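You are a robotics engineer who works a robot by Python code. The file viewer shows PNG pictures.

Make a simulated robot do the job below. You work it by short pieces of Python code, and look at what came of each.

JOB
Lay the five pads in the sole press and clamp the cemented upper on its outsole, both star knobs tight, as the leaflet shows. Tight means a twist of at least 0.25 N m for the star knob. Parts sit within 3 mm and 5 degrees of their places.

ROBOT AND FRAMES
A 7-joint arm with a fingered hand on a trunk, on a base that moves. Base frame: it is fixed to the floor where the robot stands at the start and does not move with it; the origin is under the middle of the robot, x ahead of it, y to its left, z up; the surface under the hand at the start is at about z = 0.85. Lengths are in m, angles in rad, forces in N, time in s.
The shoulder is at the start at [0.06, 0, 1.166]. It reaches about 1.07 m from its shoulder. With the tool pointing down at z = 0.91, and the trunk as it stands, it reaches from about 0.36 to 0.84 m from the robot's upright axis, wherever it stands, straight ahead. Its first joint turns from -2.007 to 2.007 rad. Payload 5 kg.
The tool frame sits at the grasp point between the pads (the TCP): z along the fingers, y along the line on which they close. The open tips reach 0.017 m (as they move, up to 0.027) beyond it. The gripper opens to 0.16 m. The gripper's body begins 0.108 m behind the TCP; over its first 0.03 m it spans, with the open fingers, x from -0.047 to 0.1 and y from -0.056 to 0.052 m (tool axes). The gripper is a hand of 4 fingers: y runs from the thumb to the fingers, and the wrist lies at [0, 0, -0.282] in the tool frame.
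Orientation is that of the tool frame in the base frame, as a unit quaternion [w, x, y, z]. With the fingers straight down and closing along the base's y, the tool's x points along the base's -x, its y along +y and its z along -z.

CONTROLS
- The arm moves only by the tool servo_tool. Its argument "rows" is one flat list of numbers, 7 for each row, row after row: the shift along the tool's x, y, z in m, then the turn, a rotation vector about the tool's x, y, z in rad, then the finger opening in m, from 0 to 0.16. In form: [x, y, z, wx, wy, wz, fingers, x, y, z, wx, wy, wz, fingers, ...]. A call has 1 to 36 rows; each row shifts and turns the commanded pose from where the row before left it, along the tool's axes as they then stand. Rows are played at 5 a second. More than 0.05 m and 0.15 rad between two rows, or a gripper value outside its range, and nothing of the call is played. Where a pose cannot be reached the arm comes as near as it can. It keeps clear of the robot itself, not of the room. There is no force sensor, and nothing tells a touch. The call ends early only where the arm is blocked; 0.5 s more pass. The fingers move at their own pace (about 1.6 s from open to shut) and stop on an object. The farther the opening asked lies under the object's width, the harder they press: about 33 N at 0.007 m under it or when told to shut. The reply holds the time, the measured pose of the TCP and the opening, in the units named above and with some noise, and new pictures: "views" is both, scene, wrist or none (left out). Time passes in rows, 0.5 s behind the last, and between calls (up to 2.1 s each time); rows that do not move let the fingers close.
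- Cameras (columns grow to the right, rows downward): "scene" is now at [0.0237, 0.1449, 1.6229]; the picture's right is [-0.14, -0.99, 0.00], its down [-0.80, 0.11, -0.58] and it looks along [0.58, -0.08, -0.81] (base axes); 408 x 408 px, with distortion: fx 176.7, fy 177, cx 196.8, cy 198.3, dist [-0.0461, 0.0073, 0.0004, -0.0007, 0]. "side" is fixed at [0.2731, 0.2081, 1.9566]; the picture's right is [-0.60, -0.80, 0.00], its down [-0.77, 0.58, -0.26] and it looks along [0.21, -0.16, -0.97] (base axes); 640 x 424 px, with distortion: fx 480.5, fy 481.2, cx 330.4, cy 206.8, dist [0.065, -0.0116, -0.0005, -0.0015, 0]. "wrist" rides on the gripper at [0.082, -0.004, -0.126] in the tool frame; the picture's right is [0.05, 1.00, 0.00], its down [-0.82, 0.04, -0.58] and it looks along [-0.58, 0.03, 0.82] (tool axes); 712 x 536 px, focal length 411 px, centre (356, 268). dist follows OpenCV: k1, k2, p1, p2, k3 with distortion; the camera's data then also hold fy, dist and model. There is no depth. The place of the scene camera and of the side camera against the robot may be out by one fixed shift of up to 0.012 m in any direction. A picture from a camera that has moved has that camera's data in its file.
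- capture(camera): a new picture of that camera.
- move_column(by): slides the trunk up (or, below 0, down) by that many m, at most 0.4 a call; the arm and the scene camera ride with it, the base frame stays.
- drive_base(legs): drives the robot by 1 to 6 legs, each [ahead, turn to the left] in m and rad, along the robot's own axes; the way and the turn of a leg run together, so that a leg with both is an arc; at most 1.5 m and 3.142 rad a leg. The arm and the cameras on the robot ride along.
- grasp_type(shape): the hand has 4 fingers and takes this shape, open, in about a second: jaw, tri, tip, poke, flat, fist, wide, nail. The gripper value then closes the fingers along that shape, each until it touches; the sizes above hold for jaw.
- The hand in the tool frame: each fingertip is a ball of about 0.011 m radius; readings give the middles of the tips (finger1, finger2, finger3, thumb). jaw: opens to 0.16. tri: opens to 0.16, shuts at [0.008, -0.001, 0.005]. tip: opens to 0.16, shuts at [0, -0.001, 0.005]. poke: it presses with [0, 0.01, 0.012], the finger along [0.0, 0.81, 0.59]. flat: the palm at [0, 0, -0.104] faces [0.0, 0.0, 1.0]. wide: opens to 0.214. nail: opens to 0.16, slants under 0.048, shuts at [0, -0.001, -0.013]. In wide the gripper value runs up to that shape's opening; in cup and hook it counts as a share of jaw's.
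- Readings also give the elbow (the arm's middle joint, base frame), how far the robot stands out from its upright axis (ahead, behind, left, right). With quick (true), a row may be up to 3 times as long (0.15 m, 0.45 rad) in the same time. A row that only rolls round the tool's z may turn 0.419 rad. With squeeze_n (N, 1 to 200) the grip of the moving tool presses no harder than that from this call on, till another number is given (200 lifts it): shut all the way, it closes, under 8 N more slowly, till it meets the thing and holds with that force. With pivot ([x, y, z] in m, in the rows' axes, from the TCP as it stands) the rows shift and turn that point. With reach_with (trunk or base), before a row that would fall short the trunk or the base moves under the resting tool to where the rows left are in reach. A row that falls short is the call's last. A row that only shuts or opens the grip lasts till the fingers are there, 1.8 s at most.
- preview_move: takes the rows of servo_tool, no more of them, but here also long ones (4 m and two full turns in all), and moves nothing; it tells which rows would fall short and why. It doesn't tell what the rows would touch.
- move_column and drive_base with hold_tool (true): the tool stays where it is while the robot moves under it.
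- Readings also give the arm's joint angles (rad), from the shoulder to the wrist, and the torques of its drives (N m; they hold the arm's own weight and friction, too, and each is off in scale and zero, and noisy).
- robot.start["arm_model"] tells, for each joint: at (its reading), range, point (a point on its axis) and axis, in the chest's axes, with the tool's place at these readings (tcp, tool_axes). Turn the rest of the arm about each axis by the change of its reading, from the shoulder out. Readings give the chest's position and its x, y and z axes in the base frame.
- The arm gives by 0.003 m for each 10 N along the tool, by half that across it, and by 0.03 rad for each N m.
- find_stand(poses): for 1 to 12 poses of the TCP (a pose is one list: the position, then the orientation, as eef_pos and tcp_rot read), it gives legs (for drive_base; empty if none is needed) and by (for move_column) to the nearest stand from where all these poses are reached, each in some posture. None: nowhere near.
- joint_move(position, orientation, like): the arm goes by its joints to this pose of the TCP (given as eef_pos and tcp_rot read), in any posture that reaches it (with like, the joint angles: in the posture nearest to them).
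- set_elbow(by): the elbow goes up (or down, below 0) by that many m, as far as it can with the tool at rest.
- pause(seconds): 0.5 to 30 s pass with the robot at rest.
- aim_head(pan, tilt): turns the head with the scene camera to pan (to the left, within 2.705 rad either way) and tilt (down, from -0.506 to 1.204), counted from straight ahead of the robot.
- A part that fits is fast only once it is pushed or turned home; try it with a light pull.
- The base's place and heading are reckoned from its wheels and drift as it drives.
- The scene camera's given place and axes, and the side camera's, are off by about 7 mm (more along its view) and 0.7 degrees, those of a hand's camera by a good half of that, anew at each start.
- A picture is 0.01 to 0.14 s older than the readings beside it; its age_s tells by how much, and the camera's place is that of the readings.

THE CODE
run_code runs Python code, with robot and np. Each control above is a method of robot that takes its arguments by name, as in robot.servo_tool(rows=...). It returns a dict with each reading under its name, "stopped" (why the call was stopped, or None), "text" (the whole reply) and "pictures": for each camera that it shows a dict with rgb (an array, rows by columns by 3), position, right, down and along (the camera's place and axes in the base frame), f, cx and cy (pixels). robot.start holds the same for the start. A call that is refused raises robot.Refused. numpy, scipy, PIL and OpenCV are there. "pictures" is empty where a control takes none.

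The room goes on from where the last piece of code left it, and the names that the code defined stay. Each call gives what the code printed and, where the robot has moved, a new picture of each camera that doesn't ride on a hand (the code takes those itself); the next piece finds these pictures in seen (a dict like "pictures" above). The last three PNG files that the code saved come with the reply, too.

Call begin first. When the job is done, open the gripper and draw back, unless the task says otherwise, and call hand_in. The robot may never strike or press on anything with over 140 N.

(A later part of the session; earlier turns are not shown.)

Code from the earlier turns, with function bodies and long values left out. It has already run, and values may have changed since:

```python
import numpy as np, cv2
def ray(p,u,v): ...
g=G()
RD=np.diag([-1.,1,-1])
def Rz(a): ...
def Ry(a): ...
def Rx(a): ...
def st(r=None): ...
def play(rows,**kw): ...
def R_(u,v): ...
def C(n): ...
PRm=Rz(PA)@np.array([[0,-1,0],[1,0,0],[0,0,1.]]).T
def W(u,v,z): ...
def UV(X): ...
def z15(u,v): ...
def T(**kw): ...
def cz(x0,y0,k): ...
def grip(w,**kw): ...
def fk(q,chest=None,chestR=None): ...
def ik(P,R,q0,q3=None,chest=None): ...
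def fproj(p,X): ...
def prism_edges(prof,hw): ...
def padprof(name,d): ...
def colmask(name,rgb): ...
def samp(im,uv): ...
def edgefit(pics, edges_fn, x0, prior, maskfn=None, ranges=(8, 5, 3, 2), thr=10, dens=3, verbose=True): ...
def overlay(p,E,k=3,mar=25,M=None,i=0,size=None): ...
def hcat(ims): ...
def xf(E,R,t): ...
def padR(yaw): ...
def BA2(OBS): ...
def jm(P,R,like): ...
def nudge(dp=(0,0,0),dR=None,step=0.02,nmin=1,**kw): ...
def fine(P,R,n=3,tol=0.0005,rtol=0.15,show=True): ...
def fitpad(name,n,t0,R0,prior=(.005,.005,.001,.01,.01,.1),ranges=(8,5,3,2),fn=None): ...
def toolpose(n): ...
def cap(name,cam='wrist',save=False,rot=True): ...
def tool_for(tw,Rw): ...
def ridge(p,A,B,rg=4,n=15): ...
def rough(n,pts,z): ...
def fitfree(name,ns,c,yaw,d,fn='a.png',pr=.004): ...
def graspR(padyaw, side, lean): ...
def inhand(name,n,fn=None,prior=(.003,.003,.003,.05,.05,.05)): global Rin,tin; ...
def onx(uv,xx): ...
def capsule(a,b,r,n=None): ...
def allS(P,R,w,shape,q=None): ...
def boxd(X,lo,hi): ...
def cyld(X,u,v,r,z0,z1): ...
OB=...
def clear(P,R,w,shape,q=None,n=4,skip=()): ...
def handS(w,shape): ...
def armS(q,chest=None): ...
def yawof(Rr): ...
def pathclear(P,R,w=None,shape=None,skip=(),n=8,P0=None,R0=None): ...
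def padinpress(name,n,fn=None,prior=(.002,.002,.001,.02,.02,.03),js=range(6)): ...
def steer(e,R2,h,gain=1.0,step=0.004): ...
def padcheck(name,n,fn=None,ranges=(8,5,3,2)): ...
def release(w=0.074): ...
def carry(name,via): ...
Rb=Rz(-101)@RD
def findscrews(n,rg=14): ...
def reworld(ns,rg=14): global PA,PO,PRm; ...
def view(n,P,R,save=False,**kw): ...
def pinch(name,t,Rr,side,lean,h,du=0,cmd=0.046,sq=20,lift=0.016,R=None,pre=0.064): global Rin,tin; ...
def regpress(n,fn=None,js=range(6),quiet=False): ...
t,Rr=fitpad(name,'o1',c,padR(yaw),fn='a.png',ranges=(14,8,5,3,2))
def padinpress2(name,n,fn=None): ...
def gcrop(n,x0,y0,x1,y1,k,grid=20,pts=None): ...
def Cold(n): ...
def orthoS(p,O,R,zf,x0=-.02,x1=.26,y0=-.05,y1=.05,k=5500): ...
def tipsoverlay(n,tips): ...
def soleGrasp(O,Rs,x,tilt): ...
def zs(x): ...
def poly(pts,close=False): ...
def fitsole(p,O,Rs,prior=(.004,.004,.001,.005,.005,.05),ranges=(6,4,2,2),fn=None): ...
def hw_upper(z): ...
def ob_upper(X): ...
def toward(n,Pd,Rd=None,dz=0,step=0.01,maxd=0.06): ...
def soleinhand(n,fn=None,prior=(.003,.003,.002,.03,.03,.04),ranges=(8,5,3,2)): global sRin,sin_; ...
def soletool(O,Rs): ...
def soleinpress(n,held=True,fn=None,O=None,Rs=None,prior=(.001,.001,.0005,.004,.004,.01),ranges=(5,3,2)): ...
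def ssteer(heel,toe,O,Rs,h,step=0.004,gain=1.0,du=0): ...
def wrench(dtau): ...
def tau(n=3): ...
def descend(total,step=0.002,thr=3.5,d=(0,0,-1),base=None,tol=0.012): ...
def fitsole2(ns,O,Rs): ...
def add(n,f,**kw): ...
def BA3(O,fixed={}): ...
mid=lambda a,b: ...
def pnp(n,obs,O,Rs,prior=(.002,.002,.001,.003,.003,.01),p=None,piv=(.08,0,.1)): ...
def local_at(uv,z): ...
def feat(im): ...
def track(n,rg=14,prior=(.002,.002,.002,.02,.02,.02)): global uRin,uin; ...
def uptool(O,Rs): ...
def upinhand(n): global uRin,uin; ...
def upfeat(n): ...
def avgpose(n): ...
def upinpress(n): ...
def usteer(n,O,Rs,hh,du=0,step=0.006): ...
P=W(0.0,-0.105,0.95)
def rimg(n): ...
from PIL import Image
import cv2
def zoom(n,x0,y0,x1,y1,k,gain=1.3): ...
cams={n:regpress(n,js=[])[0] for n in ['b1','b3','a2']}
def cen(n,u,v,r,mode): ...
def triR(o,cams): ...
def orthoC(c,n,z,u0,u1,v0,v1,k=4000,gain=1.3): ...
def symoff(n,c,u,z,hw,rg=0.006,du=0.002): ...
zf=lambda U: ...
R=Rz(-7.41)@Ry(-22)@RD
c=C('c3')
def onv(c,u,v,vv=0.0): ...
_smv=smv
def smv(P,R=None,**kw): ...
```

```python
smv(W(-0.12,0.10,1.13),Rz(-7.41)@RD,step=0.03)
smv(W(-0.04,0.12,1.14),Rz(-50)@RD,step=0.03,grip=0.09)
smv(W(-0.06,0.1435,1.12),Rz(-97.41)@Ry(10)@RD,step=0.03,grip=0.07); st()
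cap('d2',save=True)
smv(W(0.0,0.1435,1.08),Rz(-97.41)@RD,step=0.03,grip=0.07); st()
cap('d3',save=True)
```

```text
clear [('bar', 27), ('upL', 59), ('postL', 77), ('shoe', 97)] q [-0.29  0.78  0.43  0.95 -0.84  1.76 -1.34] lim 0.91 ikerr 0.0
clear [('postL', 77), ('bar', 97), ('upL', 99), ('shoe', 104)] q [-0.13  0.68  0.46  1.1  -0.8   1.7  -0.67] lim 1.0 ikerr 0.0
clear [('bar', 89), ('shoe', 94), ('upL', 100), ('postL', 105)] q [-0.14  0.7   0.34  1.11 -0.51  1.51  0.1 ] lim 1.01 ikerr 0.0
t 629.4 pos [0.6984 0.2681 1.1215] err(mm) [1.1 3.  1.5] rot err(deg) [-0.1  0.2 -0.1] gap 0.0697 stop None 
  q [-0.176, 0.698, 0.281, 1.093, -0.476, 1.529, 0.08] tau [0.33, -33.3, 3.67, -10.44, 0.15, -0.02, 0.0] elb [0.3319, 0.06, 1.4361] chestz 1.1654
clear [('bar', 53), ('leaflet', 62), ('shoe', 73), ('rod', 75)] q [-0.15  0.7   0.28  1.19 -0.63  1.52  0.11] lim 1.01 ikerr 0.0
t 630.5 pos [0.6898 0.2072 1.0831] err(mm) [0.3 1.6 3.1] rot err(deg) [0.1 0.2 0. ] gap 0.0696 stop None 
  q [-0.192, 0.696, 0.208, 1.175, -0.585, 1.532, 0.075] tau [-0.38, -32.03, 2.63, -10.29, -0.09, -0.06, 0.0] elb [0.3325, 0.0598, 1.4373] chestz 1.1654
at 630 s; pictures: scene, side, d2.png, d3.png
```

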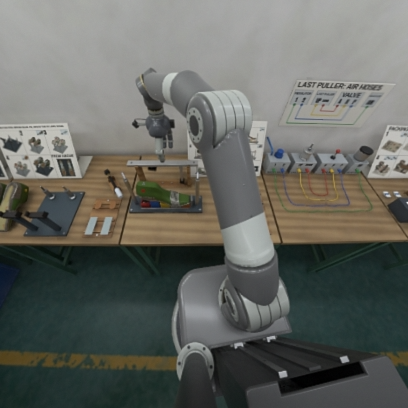

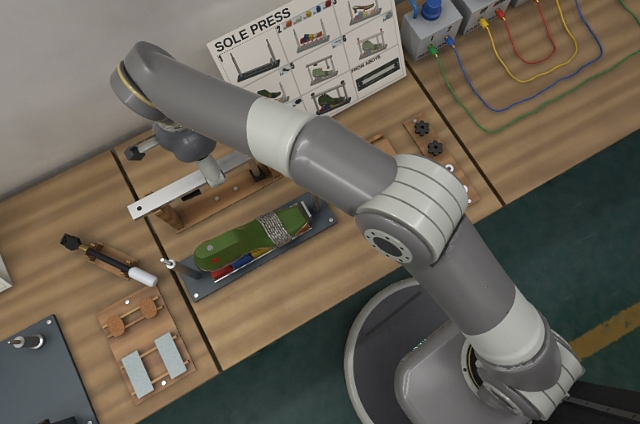

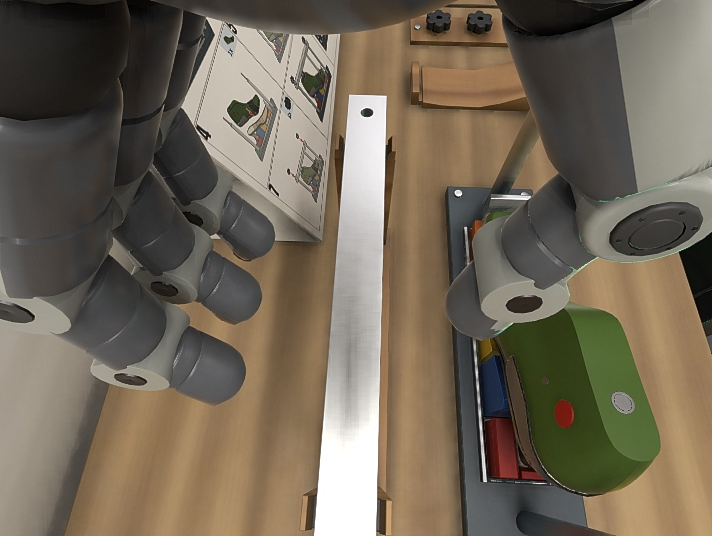

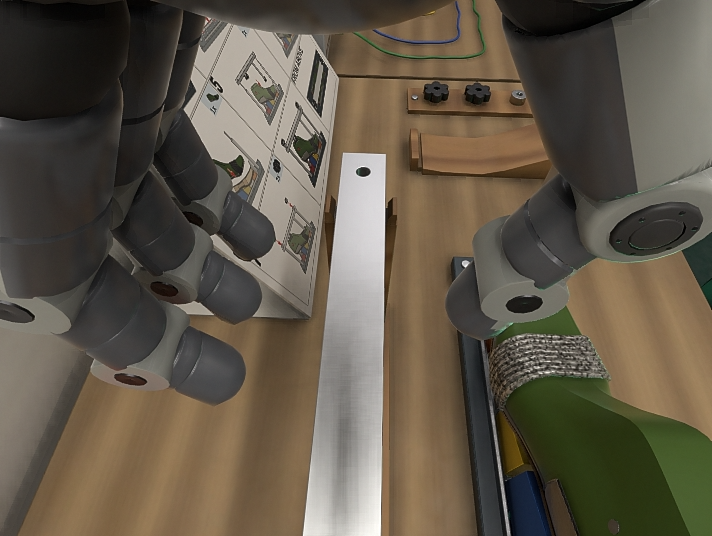

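```python
Image.fromarray(hcat([zoom('d1',295,275,385,375,5,1.0),zoom('d2',335,80,400,130,10,1.0),zoom('d3',330,140,400,190,10,1.0)]) if False else np.hstack([zoom('d1',295,275,385,375,5,1.0),zoom('d2',335,80,400,130,10,1.0),zoom('d3',330,140,400,190,10,1.0)])).save('z1.png')
def hole(n,u,v,r):
    im=rimg(n).astype(float).mean(2); y0,y1,x0,x1=v-r,v+r+1,u-r,u+r+1
    p=im[y0:y1,x0:x1]; bg=np.percentile(p,85)
    m=np.clip((bg-p-0.1*bg)/(0.25*bg),0,1)
    yy,xx=np.mgrid[y0:y1,x0:x1]
    return (float((xx*m).sum()/m.sum()),float((yy*m).sum()/m.sum())),float(m.sum())
for n,u,v,r in [('d1',352,318,15),('d2',366,112,10),('d3',362,172,11),('b3',180,108,9)]:
    print(n,hole(n,u,v,r))
camsB={n:C(n) for n in ['d1','d2','d3','c3']}
camsB.update({'b1':cams['b1'],'b3':cams['b3']})
oh={'d1':hole('d1',352,318,15)[0],'c3':(352.6,222.5),'b3':hole('b3',180,108,9)[0],'b1':(195,209.5)}
ot={'d2':hole('d2',366,112,10)[0],'d3':hole('d3',362,172,11)[0],'b1':(510,222)}
for o in [oh,ot]:
    X,res=triR(o,camsB); print(np.round(UV(X)*1000,1),res)
```

```text
d1 ((352.17975548541244, 318.07158846803014), 312.60642398286933)
d2 ((366.5900764565024, 112.15218369008983), 92.17815126050421)
d3 ((362.88876334095545, 171.43845086940456), 117.81514195583597)
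b3 ((179.76968911117285, 107.73441696767621), 88.13877551020408)
[-168.   145.4 1013.6] [[0.2, -0.6], [-0.6, 0.2], [-0.3, 0.7], [0.8, -0.4]]
[ 140.8  144.1 1011.8] [[0.8, 2.0], [-0.7, 0.8], [1.8, -1.4]]
at 630 s; pictures: z1.png
```

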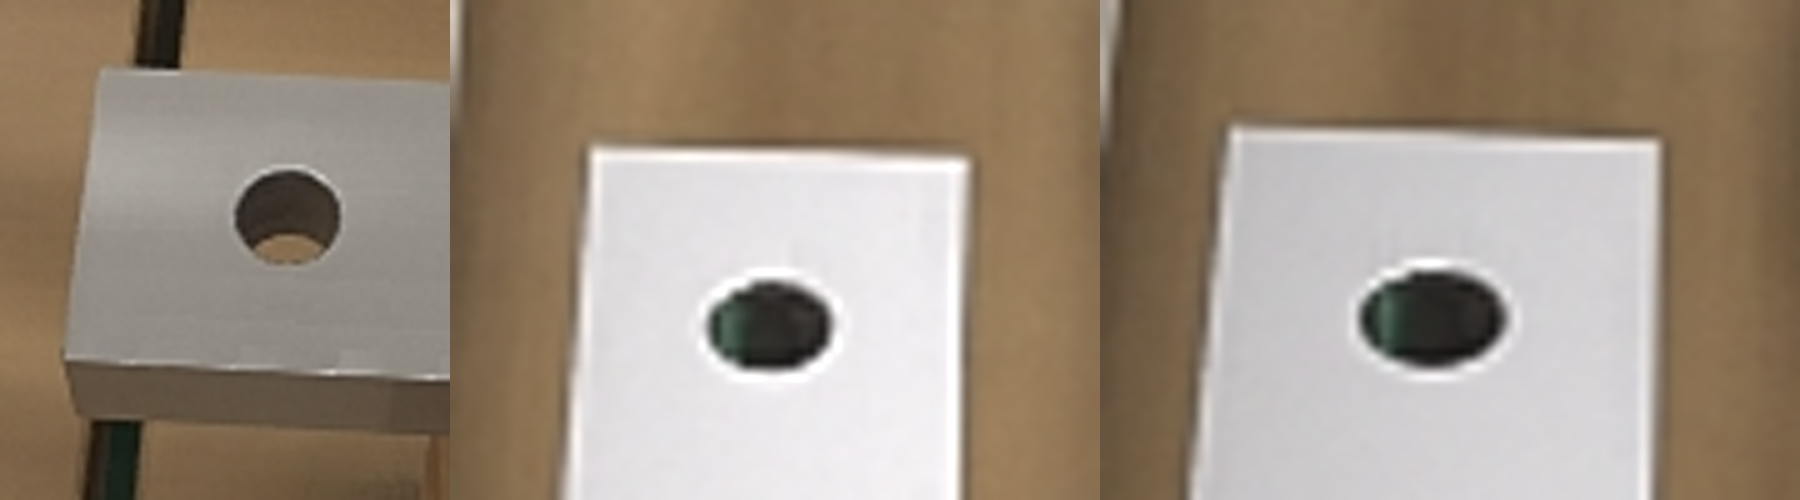

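```python
def onzR(c,u,v,z):
    d=ray(c,*R_(u,v)); d=d[1] if isinstance(d,tuple) else d
    o=UV(np.array(c['position'])); dd=PRm.T@np.array(d); t=(z-o[2])/dd[2]; return o+t*dd
def zc(x0,y0,k): return lambda x,y:(x0+(x+.5)/k-.5,y0+(y+.5)/k-.5)
z1=zc(295,275,5); c=C('d1')
A=onzR(c,*z1(101,69),1.013);B=onzR(c,*z1(64,359),1.013); print(np.round(A*1e3,1),np.round(B*1e3,1))
print('bottom',np.round(onv(c,*z1(79,415),B[1])*1e3,1))
print('hole',[np.round(onzR(c,*z1(*p),1.013)*1e3,1) for p in [(234,217),(341,217),(288,169),(288,266)]])
def baredges(n,ys,xc,hw):
    im=cv2.GaussianBlur(rimg(n).astype('f4'),(0,0),0.7); s=im[...,2]
    L=[];Rr=[]
    for y in ys:
        x0=int(xc(y)); w=int(hw(y))
        row=s[y]; d=np.gradient(row)
        i=x0-w-12+np.argmax(d[x0-w-12:x0-w+12]); j=x0+w-12+np.argmin(d[x0+w-12:x0+w+12])
        def sub(d,i): 
            a,b,c_=abs(d[i-1]),abs(d[i]),abs(d[i+1]); return i+0.5*(a-c_)/(a-2*b+c_)
        L.append((sub(d,i),y)); Rr.append((sub(d,j),y))
    return np.array(L),np.array(Rr)
for n,ys,xc,hw in [('d3',range(165,530,8),lambda y:np.interp(y,[153,536],[364.5,342]),lambda y:np.interp(y,[153,536],[21.5,39])),
                   ('d2',range(105,480,8),lambda y:np.interp(y,[95,536],[368,346]),lambda y:np.interp(y,[95,536],[18,31]))]:
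    L,Rr=baredges(n,ys,xc,hw); c=C(n)
    for E in (L,Rr):
        X=np.array([onzR(c,*p,1.013) for p in E]); pf=np.polyfit(X[:,0],X[:,1],1)
        print(n,'slope deg %.2f v@0 %.1f'%(np.degrees(pf[0]),pf[1]*1e3),'rms %.2f'%(np.std(X[:,1]-np.polyval(pf,X[:,0]))*1e3), np.round([X[0,0],X[-1,0]],3))
for n,o in [('d2',ot['d2']),('d3',ot['d3'])]: print(np.round(onzR(C(n),*o,1.013)*1e3,1))
print(np.round(onzR(C('d1'),*oh['d1'],1.013)*1e3,1))
```

```text
[-187.9  162.  1013. ] [-187.9  130.2 1013. ]
bottom [-187.7  130.2  999.7]
hole [array([-173.2,  145.8, 1013. ]), array([-162.8,  146.3, 1013. ]), array([-168.3,  151.4, 1013. ]), array([-167.7,  140.8, 1013. ])]
d3 slope deg 0.07 v@0 160.2 rms 0.07 [ 0.145 -0.072]
d3 slope deg 0.04 v@0 128.8 rms 0.09 [ 0.146 -0.07 ]
d2 slope deg -0.14 v@0 159.5 rms 0.07 [ 0.145 -0.125]
d2 slope deg -0.13 v@0 128.0 rms 0.10 [ 0.146 -0.124]
[ 137.4  143.4 1013. ]
[ 138.7  144.5 1013. ]
[-168.  146. 1013.]
at 630 s; pictures: none, as the robot has not moved
```

```python
R=Rz(-97.41)@RD
smv(W(0.0,0.1445,1.035),R,step=0.02,grip=0.056,skip=('bar',))
smv(W(0.0,0.1445,1.008),R,step=0.007,grip=0.056,skip=('bar',)); st()
t0=tau(4); print(t0)
print(g.r['fingertips'])
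cap('d4',save=True)
```

```text
clear [('rod', 42), ('shoe', 50), ('leaflet', 60), ('upR', 68)] q [-0.19  0.73  0.21  1.25 -0.55  1.4   0.13] lim 1.04 ikerr 0.0
clear [('rod', 28), ('shoe', 44), ('leaflet', 60), ('upR', 66)] q [-0.19  0.75  0.21  1.27 -0.53  1.34  0.16] lim 1.07 ikerr 0.0
t 633.0 pos [0.69   0.2075 1.011 ] err(mm) [-0.5  2.   3. ] rot err(deg) [0.1 0.2 0. ] gap 0.0557 stop None 
  q [-0.188, 0.754, 0.208, 1.265, -0.534, 1.349, 0.157] tau [0.21, -33.36, 3.2, -9.87, 0.01, -0.09, 0.01] elb [0.347, 0.0659, 1.4211] chestz 1.1654
[ -0.045  -33.415    3.24    -9.82    -0.015   -0.1025   0.0325]
[[0.0296, 0.0391, 0.0055], [-0.0002, 0.0384, 0.0066], [-0.0292, 0.0373, 0.0076], [0.0002, -0.041, 0.0049]]
at 634 s; pictures: scene, side, d4.png
```

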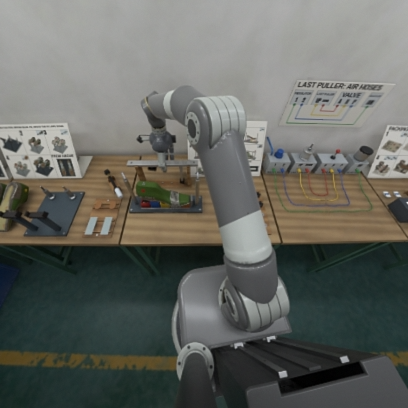

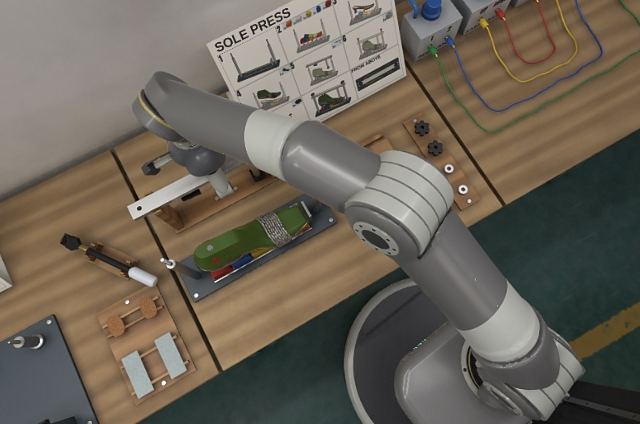

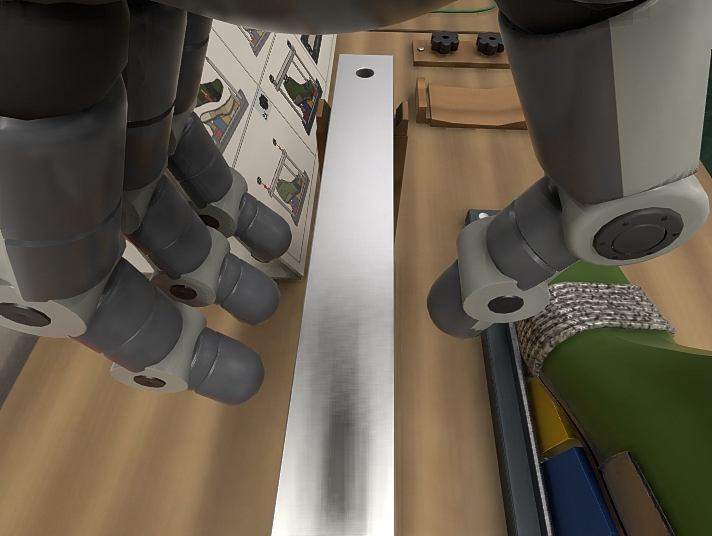

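```python
from scipy.optimize import least_squares
from scipy.spatial.transform import Rotation as Rot
def toolcam(n):
    c=dict(C(n)); P,R=toolpose(n)
    c['position']=R.T@(np.array(c['position'])-P)
    for k in ['right','down','along']: c[k]=R.T@np.array(c[k])
    return c
print({k:(np.round(v,4) if k!='rgb' and not isinstance(v,(str,dict)) else '') for k,v in toolcam('d4').items()})
def fp(c,X):
    p=np.array(fproj(c,np.atleast_2d(X)))[:,:2]; return np.array([R_(*q) for q in p])
# bar frame: origin top centre, x to toe, y = +v, z up ; in tool frame: x_b=-x_t, y_b=+y_t, z_b=-z_t
def barT(x): return Rot.from_rotvec(x[3:]).as_matrix()@np.diag([-1,1,-1.]), x[:3]
BW=0.032
def barfit(n,x0,ymask=None,verbose=True,roll=0.0):
    c=toolcam(n); im=cv2.GaussianBlur(rimg(n).astype('f4'),(0,0),0.7)[...,2]
    x=np.array(x0,float)
    for rg in (10,4):
        Rb,t=barT(x); obs=[]
        for s in (1,-1):
            for xb in np.linspace(-0.06,0.17,60):
                p=fp(c,t+Rb@np.array([xb,s*BW/2,0]))[0]; y=int(round(p[1]))
                if y<45 or y>530: continue
                if ymask and ymask(s,y): continue
                d=np.gradient(im[y])*s; i0=int(round(p[0])); seg=d[i0-rg:i0+rg+1]; i=i0-rg+int(np.argmax(seg))
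                if d[i]<8: continue
                a,b,c_=d[i-1],d[i],d[i+1]; obs.append((s,i+0.5*(a-c_)/(a-2*b+c_),y))
        ph=fp(c,t+Rb@np.array([0.155,0,0]))[0]
        if rg==10:
            seg=rimg(n)[int(ph[1])-12:int(ph[1])+8,int(ph[0])-14:int(ph[0])+15].astype('f4').mean(2); seg=cv2.GaussianBlur(seg,(0,0),3)
            j=np.unravel_index(np.argmin(seg),seg.shape); ph=np.array([int(ph[0])-14+j[1],int(ph[1])-12+j[0]])
        im1=rimg(n).astype(float).mean(2); u,v=int(round(ph[0])),int(round(ph[1])); p=im1[v-8:v+9,u-14:u+15]; bg=np.percentile(p,80)
        m=np.clip((bg-p-0.12*bg)/(0.25*bg),0,1); yy,xx=np.mgrid[v-8:v+9,u-14:u+15]; hp=np.array([(xx*m).sum()/m.sum(),(yy*m).sum()/m.sum()])
        obs=np.array(obs)
        def res(x):
            Rb,t=barT(x); r=[]
            for s in (1,-1):
                a,b=fp(c,np.array([t+Rb@np.array([xb,s*BW/2,0]) for xb in (-0.05,0.17)])); o=obs[obs[:,0]==s]
                r+=list(o[:,1]-(a[0]+(b[0]-a[0])*(o[:,2]-a[1])/(b[1]-a[1])))
            r+=list(3*(fp(c,t+Rb@np.array([0.155,0,0]))[0]-hp)); r.append((x[3]-roll)*300)
            return np.array(r)
        s_=least_squares(res,x,loss='soft_l1',f_scale=0.4,x_scale=[1e-3]*3+[0.01]*3); x=s_.x
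    if verbose: print(n,'bar in tool mm',np.round(x[:3]*1e3,1),'deg',np.round(np.degrees(x[3:]),2),'n',len(obs),'rms %.2f'%np.std(s_.fun),'hole px',np.round(hp,1))
    return x
xb=barfit('d4',[0.013,0,-0.001,0,0,0])
P,R=toolpose('d4'); Rb,t=barT(xb)
for h in (-0.155,0.155): print(np.round(UV(P+R@(t+Rb@np.array([h,0,0])))*1e3,1))
```

```text
Traceback (most recent call last):
  File "code117", line 8, in <module>
    print({k:(np.round(v,4) if k!='rgb' and not isinstance(v,(str,dict)) else '') for k,v in toolcam('d4').items()})
              ~~~~~~~~^^^^^
ValueError: setting an array element with a sequence. The requested array has an inhomogeneous shape after 2 dimensions. The detected shape was (2, 3) + inhomogeneous part.
at 634 s; pictures: none, as the robot has not moved
```

```python
tc=toolcam('d4'); print(tc.keys(), [np.round(tc[k],4) for k in ['position','right','down','along']],tc['f'],tc['cx'],tc['cy'])
def fp(c,X):
    p=np.array(fproj(c,np.atleast_2d(X)))[:,:2]; return np.array([R_(*q) for q in p])
def barT(x): return Rot.from_rotvec(x[3:]).as_matrix()@np.diag([-1,1,-1.]), x[:3]
BW=0.032
def barfit(n,x0,ymask=None,verbose=True,roll=0.0):
    c=toolcam(n); im=cv2.GaussianBlur(rimg(n).astype('f4'),(0,0),0.7)[...,2]
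    x=np.array(x0,float)
    for rg in (10,4):
        Rb,t=barT(x); obs=[]
        for s in (1,-1):
            for xb in np.linspace(-0.06,0.17,60):
                p=fp(c,t+Rb@np.array([xb,s*BW/2,0]))[0]; y=int(round(p[1]))
                if y<45 or y>530: continue
                if ymask and ymask(s,y): continue
                d=np.gradient(im[y])*s; i0=int(round(p[0])); seg=d[i0-rg:i0+rg+1]; i=i0-rg+int(np.argmax(seg))
                if d[i]<8: continue
                a,b,c_=d[i-1],d[i],d[i+1]; obs.append((s,i+np.clip(0.5*(a-c_)/(a-2*b+c_-1e-9),-1,1),y))
        ph=fp(c,t+Rb@np.array([0.155,0,0]))[0]
        if rg==10:
            seg=rimg(n)[int(ph[1])-10:int(ph[1])+10,int(ph[0])-14:int(ph[0])+15].astype('f4').mean(2); seg=cv2.GaussianBlur(seg,(0,0),3)
            j=np.unravel_index(np.argmin(seg),seg.shape); ph=np.array([int(ph[0])-14+j[1],int(ph[1])-10+j[0]])
        im1=rimg(n).astype(float).mean(2); u,v=int(round(ph[0])),int(round(ph[1])); p=im1[v-8:v+9,u-14:u+15]; bg=np.percentile(p,80)
        m=np.clip((bg-p-0.12*bg)/(0.25*bg),0,1); yy,xx=np.mgrid[v-8:v+9,u-14:u+15]; hp=np.array([(xx*m).sum()/m.sum(),(yy*m).sum()/m.sum()])
        obs=np.array(obs)
        def res(x):
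            Rb,t=barT(x); r=[]
            for s in (1,-1):
                a,b=fp(c,np.array([t+Rb@np.array([xb,s*BW/2,0]) for xb in (-0.05,0.17)])); o=obs[obs[:,0]==s]
                r+=list(o[:,1]-(a[0]+(b[0]-a[0])*(o[:,2]-a[1])/(b[1]-a[1])))
            r+=list(3*(fp(c,t+Rb@np.array([0.155,0,0]))[0]-hp)); r.append((x[3]-roll)*300)
            return np.array(r)
        s_=least_squares(res,x,loss='soft_l1',f_scale=0.4,x_scale=[1e-3]*3+[0.01]*3); x=s_.x
    if verbose: print(n,'bar in tool mm',np.round(x[:3]*1e3,1),'deg',np.round(np.degrees(x[3:]),2),'n',len(obs),'rms %.2f'%np.std(s_.fun),'hole px',np.round(hp,1))
    return x
xb=barfit('d4',[0.013,0,-0.001,0,0,0])
P,R=toolpose('d4'); Rb,t=barT(xb)
for h in (-0.155,0.155): print(np.round(UV(P+R@(t+Rb@np.array([h,0,0])))*1e3,1))
```

```text
dict_keys(['position', 'right', 'down', 'along', 'f', 'cx', 'cy', 'age_s', 'rgb', 'tcp', 'q', 'cmd', 'fk']) [array([ 0.078 , -0.0051, -0.1288]), array([ 0.0512,  0.9987, -0.004 ]), array([-0.8169,  0.0396, -0.5754]), array([-0.5745,  0.0327,  0.8178])] 410.7 356.0 268.0
d4 bar in tool mm [ 9.2  1.6 -1.4] deg [-0.   -0.17 -0.01] n 120 rms 0.16 hole px [364.6  72.8]
[-166.5  144.9 1009.3]
[ 143.5  145.1 1010.2]
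at 634 s; pictures: none, as the robot has not moved
```

```python
nudge(PRm@np.array([0,0.0013,-0.0005]))
play([[0,0,0,0,0,0,0.045]]*2+[[0,0,0,0,0,0,0.036]]*2+[[0,0,0,0,0,0,0.028]]*2+[[0,0,0,0,0,0,0.018]]*3,squeeze_n=50); g.grip=0.018
st(); print(g.r['fingertips'])
cap('d5'); xb=barfit('d5',xb,ymask=lambda s,y:(s==1 and 190<y<420) or (s==-1 and 250<y<345))
t1=tau(3); print(np.round(t1-t0,2), wrench(t1-t0))
nudge([0,0,0.015],step=0.004); st()
t2=tau(3); print(np.round(t2-t0,2), wrench(t2-t0))
cap('d6',save=True); xb=barfit('d6',xb,ymask=lambda s,y:(s==1 and 190<y<420) or (s==-1 and 250<y<345))
```

```text
t 637.3 pos [0.6923 0.2069 1.0087] err(mm) [0.5 1.6 1.2] rot err(deg) [0.  0.2 0. ] gap 0.0307 stop None 
  q [-0.188, 0.757, 0.206, 1.262, -0.534, 1.347, 0.155] tau [-0.39, -33.85, 2.96, -10.99, -0.1, -0.33, 0.07] elb [0.3467, 0.0642, 1.4225] chestz 1.1654
[[0.0298, 0.025, 0.0047], [-0.0002, 0.0252, 0.0056], [-0.0296, 0.0253, 0.006], [0.0001, -0.0237, 0.0028]]
d5 bar in tool mm [10.   1.8 -2.6] deg [-0.   -0.17  0.02] n 86 rms 0.15 hole px [364.2  71.3]
[-0.12 -0.74 -0.15 -1.01 -0.06 -0.28  0.01] [-1.7197 -0.5136 -1.0628  0.0824 -0.1503  0.0154]
t 639.0 pos [0.6911 0.2075 1.0248] err(mm) [-0.7  2.2  2.3] rot err(deg) [-0.1  0.2  0. ] gap 0.0306 stop None 
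  q [-0.192, 0.744, 0.204, 1.246, -0.541, 1.384, 0.141] tau [0.2, -35.94, 3.29, -11.83, -0.03, -0.09, 0.0] elb [0.3426, 0.065, 1.4225] chestz 1.1654
[-0.03 -2.82  0.19 -1.96  0.01  0.04 -0.01] [-0.934  -0.2364 -4.8104  0.0618 -0.2938 -0.0107]
d6 bar in tool mm [ 7.4  2.  -2.1] deg [-0.    0.11  0.05] n 85 rms 0.22 hole px [364.  71.]
at 640 s; pictures: scene, side, d6.png
```

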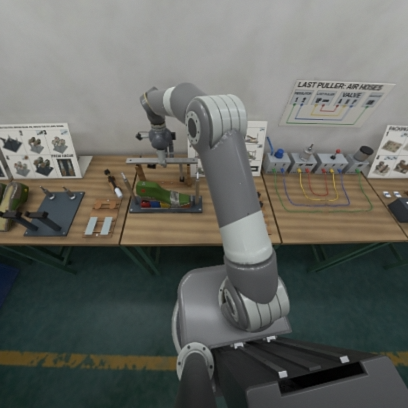

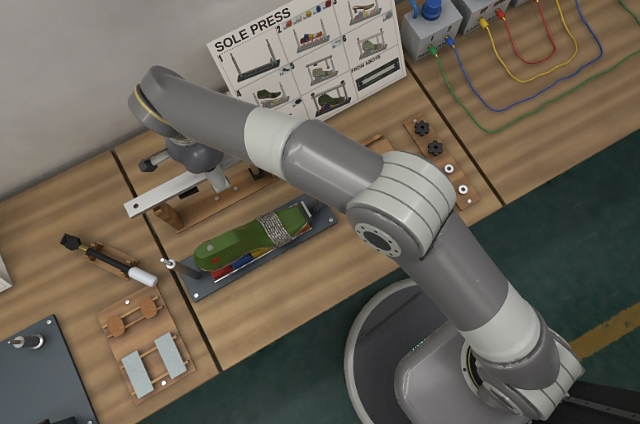

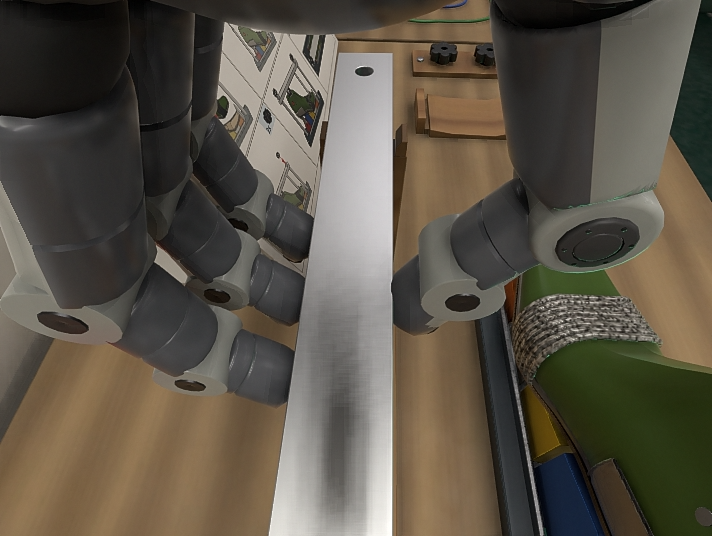

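```python
OBbar=OB.pop('bar'); OBrod=OB.pop('rod')
R=g.cR.copy()
p=UV(g.cp); print(p)
smv(W(p[0],p[1],1.12),R,step=0.015)
smv(W(0.0135,0.04,1.12),R,step=0.015); st()
FM=lambda s,y:(s==1 and 190<y<420) or (s==-1 and 250<y<345)
cap('e1',save=True); xb=barfit('e1',xb,ymask=FM)
cap('e1s',cam='side')
def zs_(n,x0,y0,x1,y1,k,gain=1.0):
    im=g.pics[n]['rgb'][y0:y1,x0:x1]
    return np.clip(cv2.resize(im,None,fx=k,fy=k,interpolation=cv2.INTER_CUBIC)*gain,0,255).astype(np.uint8)
Image.fromarray(np.hstack([zs_('e1s',135,220,195,290,10),zs_('e1s',280,140,340,210,10)])).save('z1.png')
```

```text
[-0.      0.1458  1.0225]
clear [('shoe', 58), ('leaflet', 60), ('upR', 64), ('upL', 91)] q [-0.2   0.67  0.2   1.11 -0.62  1.63  0.03] lim 0.99 ikerr 0.0
clear [('shoe', 78), ('leaflet', 84), ('upR', 105), ('postR', 111)] q [-0.23  0.39  0.18  1.56 -0.48  1.42  0.15] lim 0.71 ikerr 0.0
t 644.2 pos [0.5843 0.2076 1.1222] err(mm) [-0.9  2.   2.2] rot err(deg) [0.  0.2 0. ] gap 0.0303 stop None 
  q [-0.208, 0.393, 0.216, 1.555, -0.496, 1.429, 0.162] tau [-0.47, -28.47, 2.83, -11.98, -0.1, -0.03, 0.04] elb [0.2344, 0.0463, 1.5094] chestz 1.1658
e1 bar in tool mm [ 7.7  1.9 -2.4] deg [-0.    0.19  0.11] n 85 rms 0.16 hole px [364.6  71.2]
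at 644 s; pictures: scene, side, e1.png, z1.png
```

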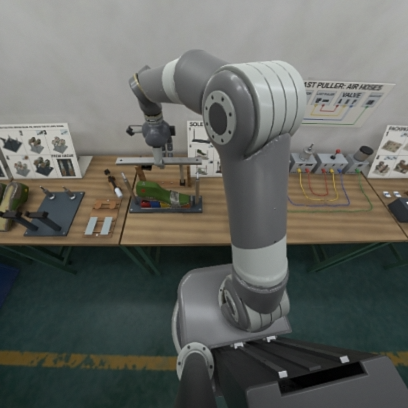

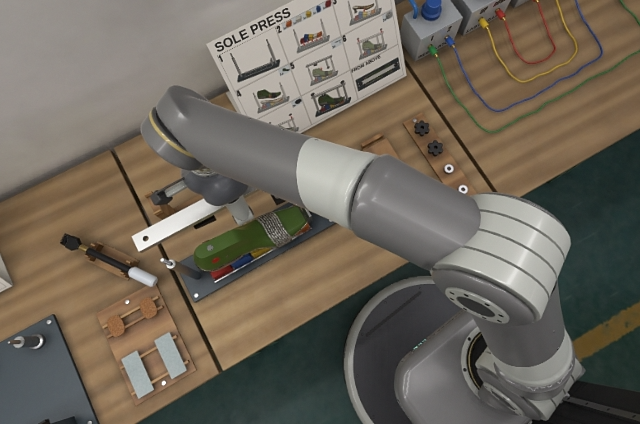

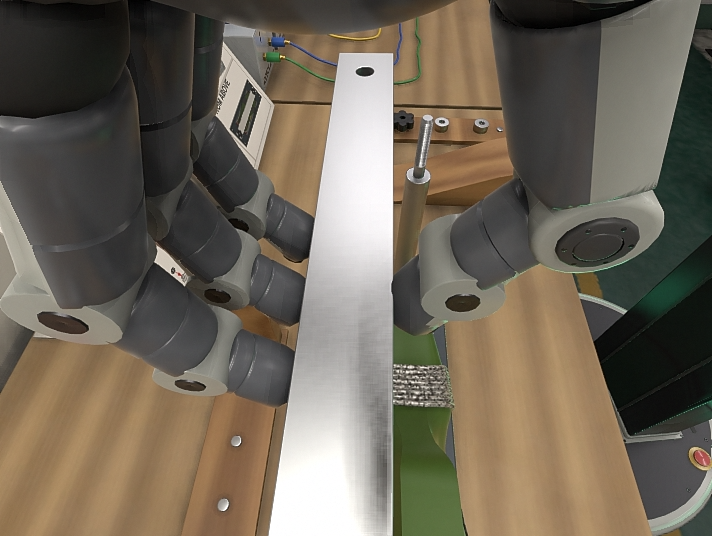

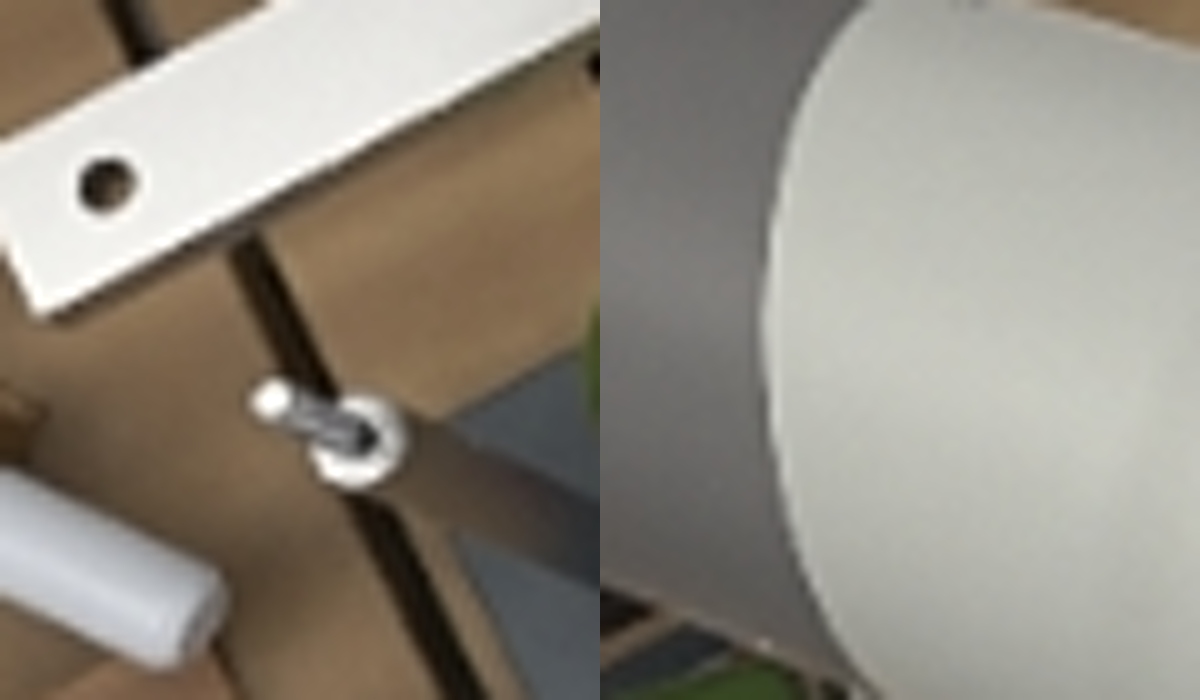

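```python
def sray(n,u,v):
    c=g.pics[n]; K=np.array([[480.5,0,330.4],[0,481.2,206.8],[0,0,1]]); D=np.array([0.065,-0.0116,-0.0005,-0.0015,0])
    x,y=cv2.undistortPoints(np.array([[[u,v]]],float),K,D).ravel()
    d=x*np.array(c['right'])+y*np.array(c['down'])+np.array(c['along'])
    return UV(np.array(c['position'])),PRm.T@d
def sonz(n,u,v,z):
    o,d=sray(n,u,v); return o+d*(z-o[2])/d[2]
def shole(n,u,v,r=4):
    im=g.pics[n]['rgb'].astype(float)[...,2]; u=int(round(u));v=int(round(v))
    yy,xx=np.mgrid[v-r:v+r+1,u-r:u+r+1]; p=im[v-r:v+r+1,u-r:u+r+1]; bg=np.percentile(p,80)
    m=np.clip((bg-p-0.08*bg)/(0.55*bg),0,1)*((xx-u)**2+(yy-v)**2<=(r+.5)**2)
    return float((xx*m).sum()/m.sum()),float((yy*m).sum()/m.sum())
ST=sonz('e1s',161.75,259.55,1.097); SS=sonz('e1s',170.15,263.65,1.050); print(np.round(ST*1e3,1),np.round(SS*1e3,1))
h=shole('e1s',145,238); print(h)
for z in (1.120,1.123,1.126): print(np.round((sonz('e1s',*h,z)-ST)*1e3,1))
Image.fromarray(zoom('e1',340,50,450,200,7,1.0)).save('z1.png')
c=C('e1'); P,R=toolpose('e1'); Rb,t=barT(xb)
print('pred stud px',fp(c,W(0.1562,0,1.097)),fp(c,W(0.1562,0,1.05)))
for hh in (-0.155,0.155): print(np.round(UV(P+R@(t+Rb@np.array([hh,0,0])))*1e3,1))
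print(np.round(UV(P)*1e3,1),np.round(UV(g.cp)*1e3,1),np.round(UV(fk(np.array(g.r['joint angles']))[0])*1e3,1))
```

```text
[-144.6   -5.5 1097. ] [-145.    -5.8 1050. ]
(145.1542623294083, 238.04793196038824)
[-4.1 41.8 23. ]
[-3.4 40.7 26. ]
[-2.6 39.6 29. ]
pred stud px [[428.7728 119.2553]] [[419.0396 176.9225]]
[-150.4   41.1 1125.2]
[ 159.6   40.3 1124.6]
[  12.3   38.8 1122.5] [  13.5   40.  1120. ] [  12.5   38.4 1121.9]
at 644 s; pictures: z1.png
```

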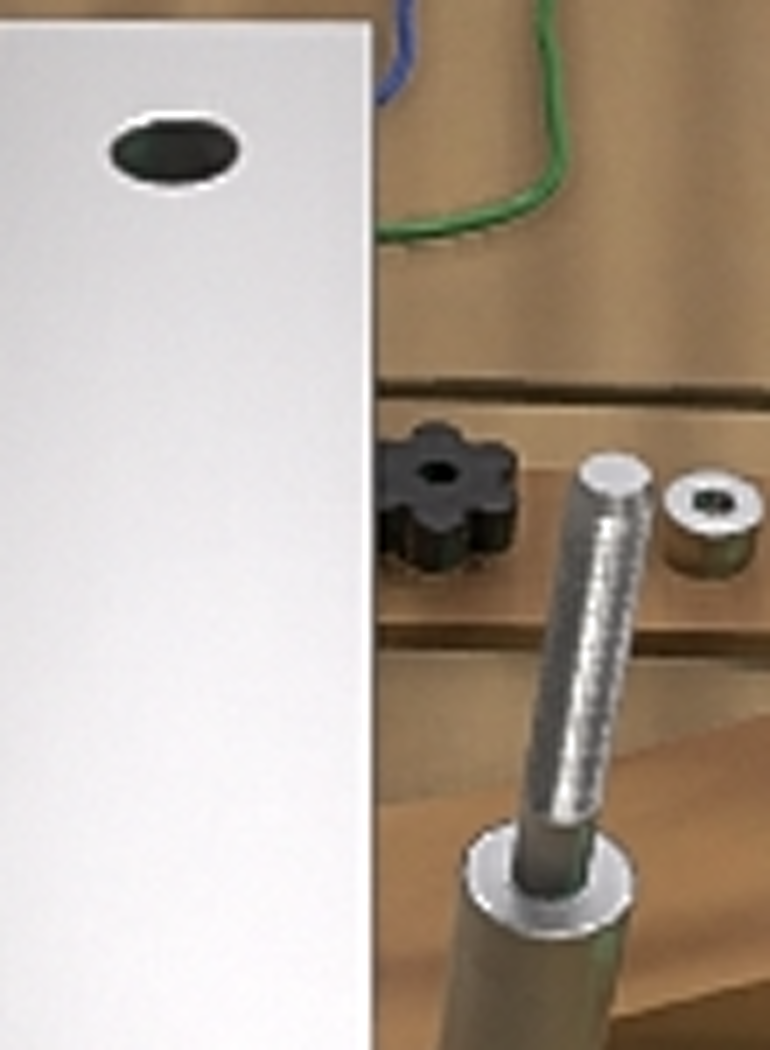

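```python
nudge(PRm@np.array([0.0026,-0.011,0]),step=0.005)
nudge([0,0,-0.028],step=0.007); st()
robot.pause(seconds=0.5)
cap('e2'); xb=barfit('e2',xb,ymask=FM)
cap('e2s',cam='side')
Image.fromarray(np.hstack([zs_('e2s',135,225,195,295,10),zoom('e2',340,40,440,140,7,1.0)])).save('z1.png')
h=shole('e2s',157,246); print(h)
c=C('e2'); P,R=toolpose('e2'); Rb,t=barT(xb)
print('pred stud px',fp(c,W(0.1562,0,1.097)),fp(c,W(0.1562,0,1.05)))
for hh in (-0.155,0.155): print(np.round(UV(P+R@(t+Rb@np.array([hh,0,0])))*1e3,1))
print(np.round(UV(P)*1e3,1),np.round(UV(g.cp)*1e3,1),np.round(UV(fk(np.array(g.r['joint angles']))[0])*1e3,1))
```

```text
t 646.4 pos [0.5736 0.2058 1.0938] err(mm) [-0.3  1.4  1.8] rot err(deg) [-0.1  0.2  0. ] gap 0.0303 stop None 
  q [-0.209, 0.391, 0.216, 1.63, -0.466, 1.337, 0.202] tau [-0.29, -28.16, 2.56, -11.8, -0.04, -0.06, 0.01] elb [0.2381, 0.0457, 1.5086] chestz 1.1667
e2 bar in tool mm [ 7.9  1.9 -2.5] deg [-0.    0.17  0.1 ] n 85 rms 0.51 hole px [364.6  71.2]
(154.86315695418634, 245.08700164614427)
pred stud px [[418.0905  75.659 ]] [[408.8684 144.9029]]
[-148.4   31.2 1096.4]
[ 161.6   30.  1095.7]
[  14.5   28.7 1093.6] [  16.1   29.  1092. ] [  15.    29.2 1095.9]
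at 647 s; pictures: scene, side, z1.png
```

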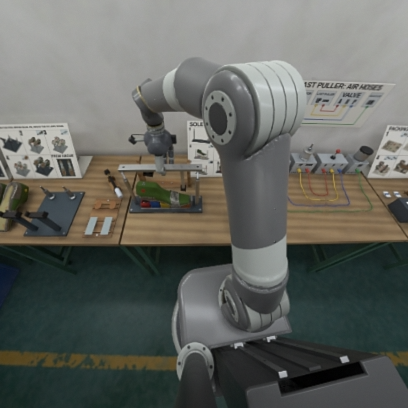

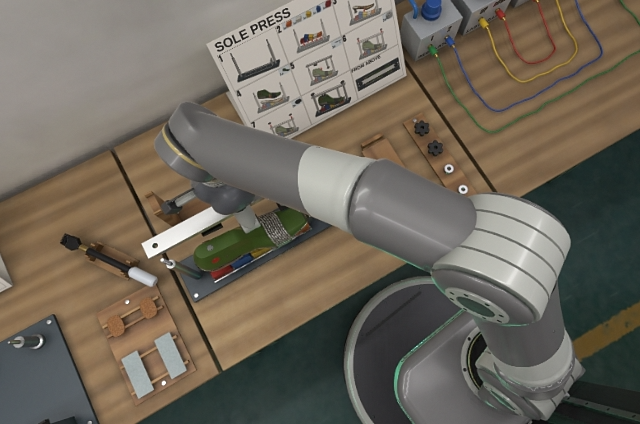

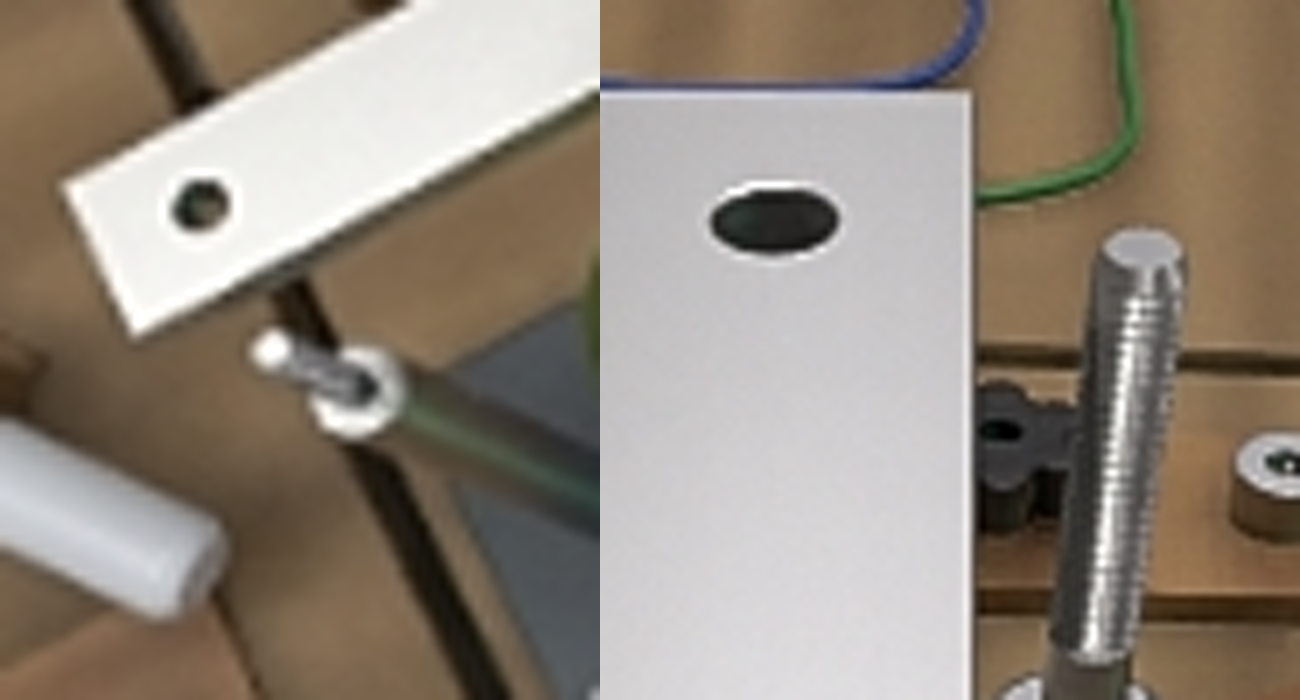

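```python
STt=onzR(c,417.1,75.0,1.097); print(np.round(STt*1e3,1))
for z in (1.095,1.097,1.099):
    print(z,'heel',np.round((sonz('e2s',*h,z)-ST)*1e3,1),'toe',np.round((onzR(c,364.6,71.2,z)-STt)*1e3,1))
# bar direction in side cam vs. stud line unknown; use wrist: bar yaw in world
print(np.degrees(np.arctan2(*((PRm.T@R@Rb)[[1,0],0]))))
```

```text
[ 156.8    0.5 1097. ]
1.095 heel [-0.3 30.6 -2. ] toe [ 5.9 29.4 -2. ]
1.097 heel [ 0.1 29.9  0. ] toe [ 2.4 29.3  0. ]
1.099 heel [ 0.6 29.3  2. ] toe [-1.2 29.2  2. ]
-0.21575480711357606
at 647 s; pictures: none, as the robot has not moved
```

```python
nudge([0,0,0.021],step=0.007)
nudge(PRm@np.array([-0.0003,-0.0295,0]),dR=Rz(0.08),step=0.007)
nudge([0,0,-0.003]); st()
robot.pause(seconds=0.5)
cap('e3',save=True); xb=barfit('e3',xb,ymask=FM)
cap('e3s',cam='side')
Image.fromarray(zs_('e3s',135,230,195,290,10)).save('z1.png')
h=shole('e3s',158,258); print(h)
for z in (1.114,1.116,1.118): print(z,'heel',np.round((sonz('e3s',*h,z)-ST)*1e3,1))
c=regpress('e3',js=[])[0]
for cc in (C('e3'),c): print(np.round(onzR(cc,364.6,71.2,1.116)*1e3,1))
P,R=toolpose('e3'); Rb,t=barT(xb)
for hh in (-0.155,0.155): print(np.round(UV(P+R@(t+Rb@np.array([hh,0,0])))*1e3,1))
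```

```text
t 649.8 pos [0.5444 0.2095 1.1112] err(mm) [-0.3  1.   1.2] rot err(deg) [-0.1  0.2 -0.1] gap 0.0303 stop None 
  q [-0.22, 0.312, 0.225, 1.696, -0.456, 1.353, 0.216] tau [0.08, -26.41, 2.39, -11.71, 0.02, -0.12, 0.06] elb [0.2097, 0.0432, 1.5205] chestz 1.1667
e3 bar in tool mm [ 7.9  1.9 -2.3] deg [-0.    0.1   0.13] n 85 rms 0.55 hole px [364.6  71.2]
(157.82023105487553, 257.8033145372026)
1.114 heel [-0.7  0.9 17. ]
1.116 heel [-0.3  0.3 19. ]
1.118 heel [ 0.2 -0.3 21. ]
reg: shift [ 1.7 -0.7 -0.7] rot [-1.3  0.9  0.6] n [28] ['E', 'F', 'G'] res [0.3, 0.3, 0.2, 0.2]
[ 156.4    0.3 1116. ]
[ 157.7   -0.4 1116. ]
[-150.2    1.6 1114.7]
[ 159.8    0.5 1114.1]
at 650 s; pictures: scene, side, e3.png, z1.png
```

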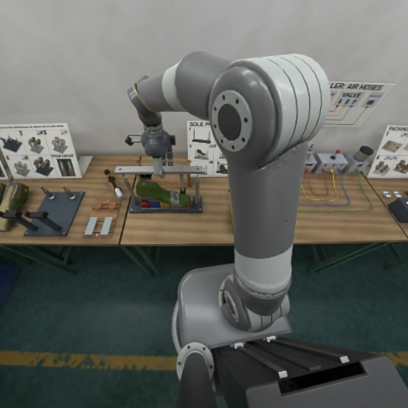

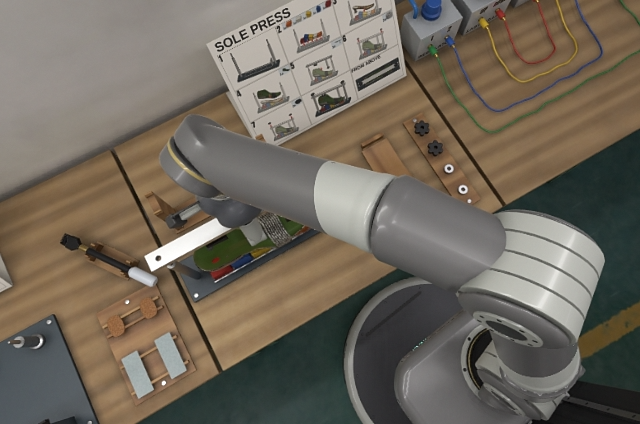

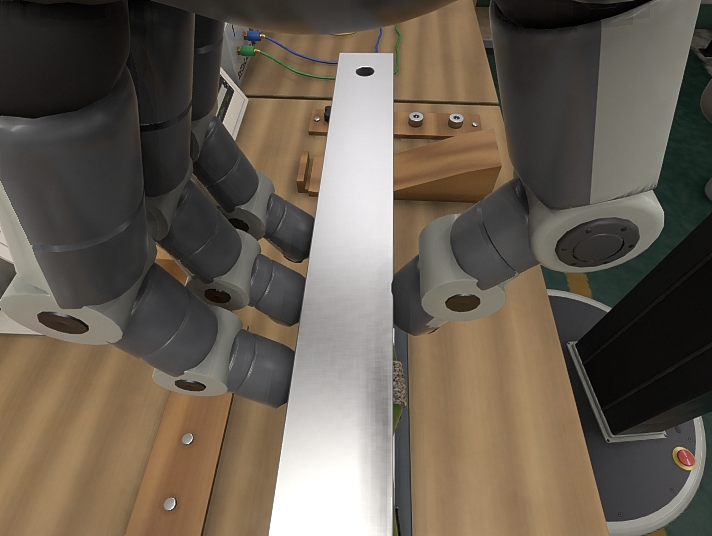

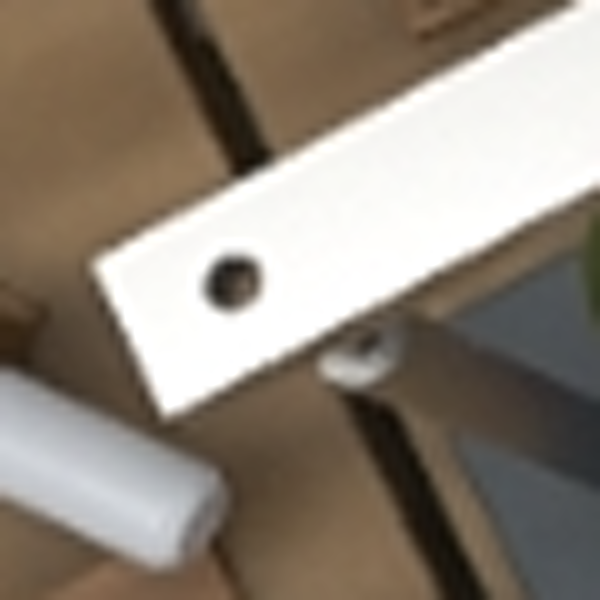

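```python
nudge(PRm@np.array([0.0002,-0.0003,0]))
tb=tau(3)
for i in range(9):
    nudge([0,0,-0.002])
    dt=tau(2)-tb; w=wrench(dt)
    print(i,np.round(UV(g.cp)*1e3,1),np.round(UV(np.array(g.r['eef_pos']))*1e3,1),np.round(dt,2),np.round(w[:3],1))
    if w[2]>5: break
cap('e4',save=True); xb=barfit('e4',xb,ymask=FM)
cap('e4s',cam='side')
Image.fromarray(np.hstack([zs_('e4s',135,225,195,295,10),zoom('e4',320,30,420,130,7,1.0)])).save('z1.png')
```

```text
0 [  16.    -0.8 1108. ] [  13.2   -0.7 1111.7] [ 0.01 -0.25  0.1   0.08  0.04 -0.01 -0.02] [ 0.5  0.2 -0. ]
1 [  16.    -0.8 1106. ] [  14.6   -2.7 1108. ] [-0.12 -0.05  0.06 -0.04 -0.02  0.02 -0.03] [ 0.  -0.1 -0.2]
2 [  16.    -0.8 1104. ] [  14.    -2.4 1106.8] [-0.06 -0.05 -0.   -0.11  0.02  0.01  0.  ] [-0.1 -0.1 -0.2]
3 [  16.    -0.8 1102. ] [  14.2   -1.3 1103.2] [-0.58  0.67  0.1   0.17  0.18  0.32  0.06] [-0.2 -0.9  0.1]
4 [  16.    -0.8 1100. ] [  14.7   -0.6 1100.9] [ 0.3  -0.32  0.02  0.39  0.12  0.02  0.01] [1.2 0.8 0.4]
5 [  16.    -0.8 1098. ] [  14.3   -1.1 1099.7] [-0.03 -0.06  0.03 -0.04  0.03 -0.02  0.01] [ 0.  -0.1 -0. ]
6 [  16.    -0.8 1096. ] [  14.8   -1.2 1096.7] [ 0.03 -0.    0.13  0.12  0.11  0.09 -0.01] [ 0.4  0.1 -0. ]
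7 [  16.    -0.8 1094. ] [  13.6   -1.3 1096.4] [-0.   -0.46 -0.07  0.32  0.07 -0.01 -0.  ] [1.3 0.6 0.2]
8 [  16.    -0.8 1092. ] [  14.7   -1.1 1094.4] [-0.11 -0.36  0.11 -0.    0.04  0.06  0.03] [ 0.6 -0.  -0.4]
e4 bar in tool mm [ 8.   1.2 -1.9] deg [-0.   -0.4   0.23] n 85 rms 0.44 hole px [366.7  69.7]
at 659 s; pictures: scene, side, e4.png, z1.png
```

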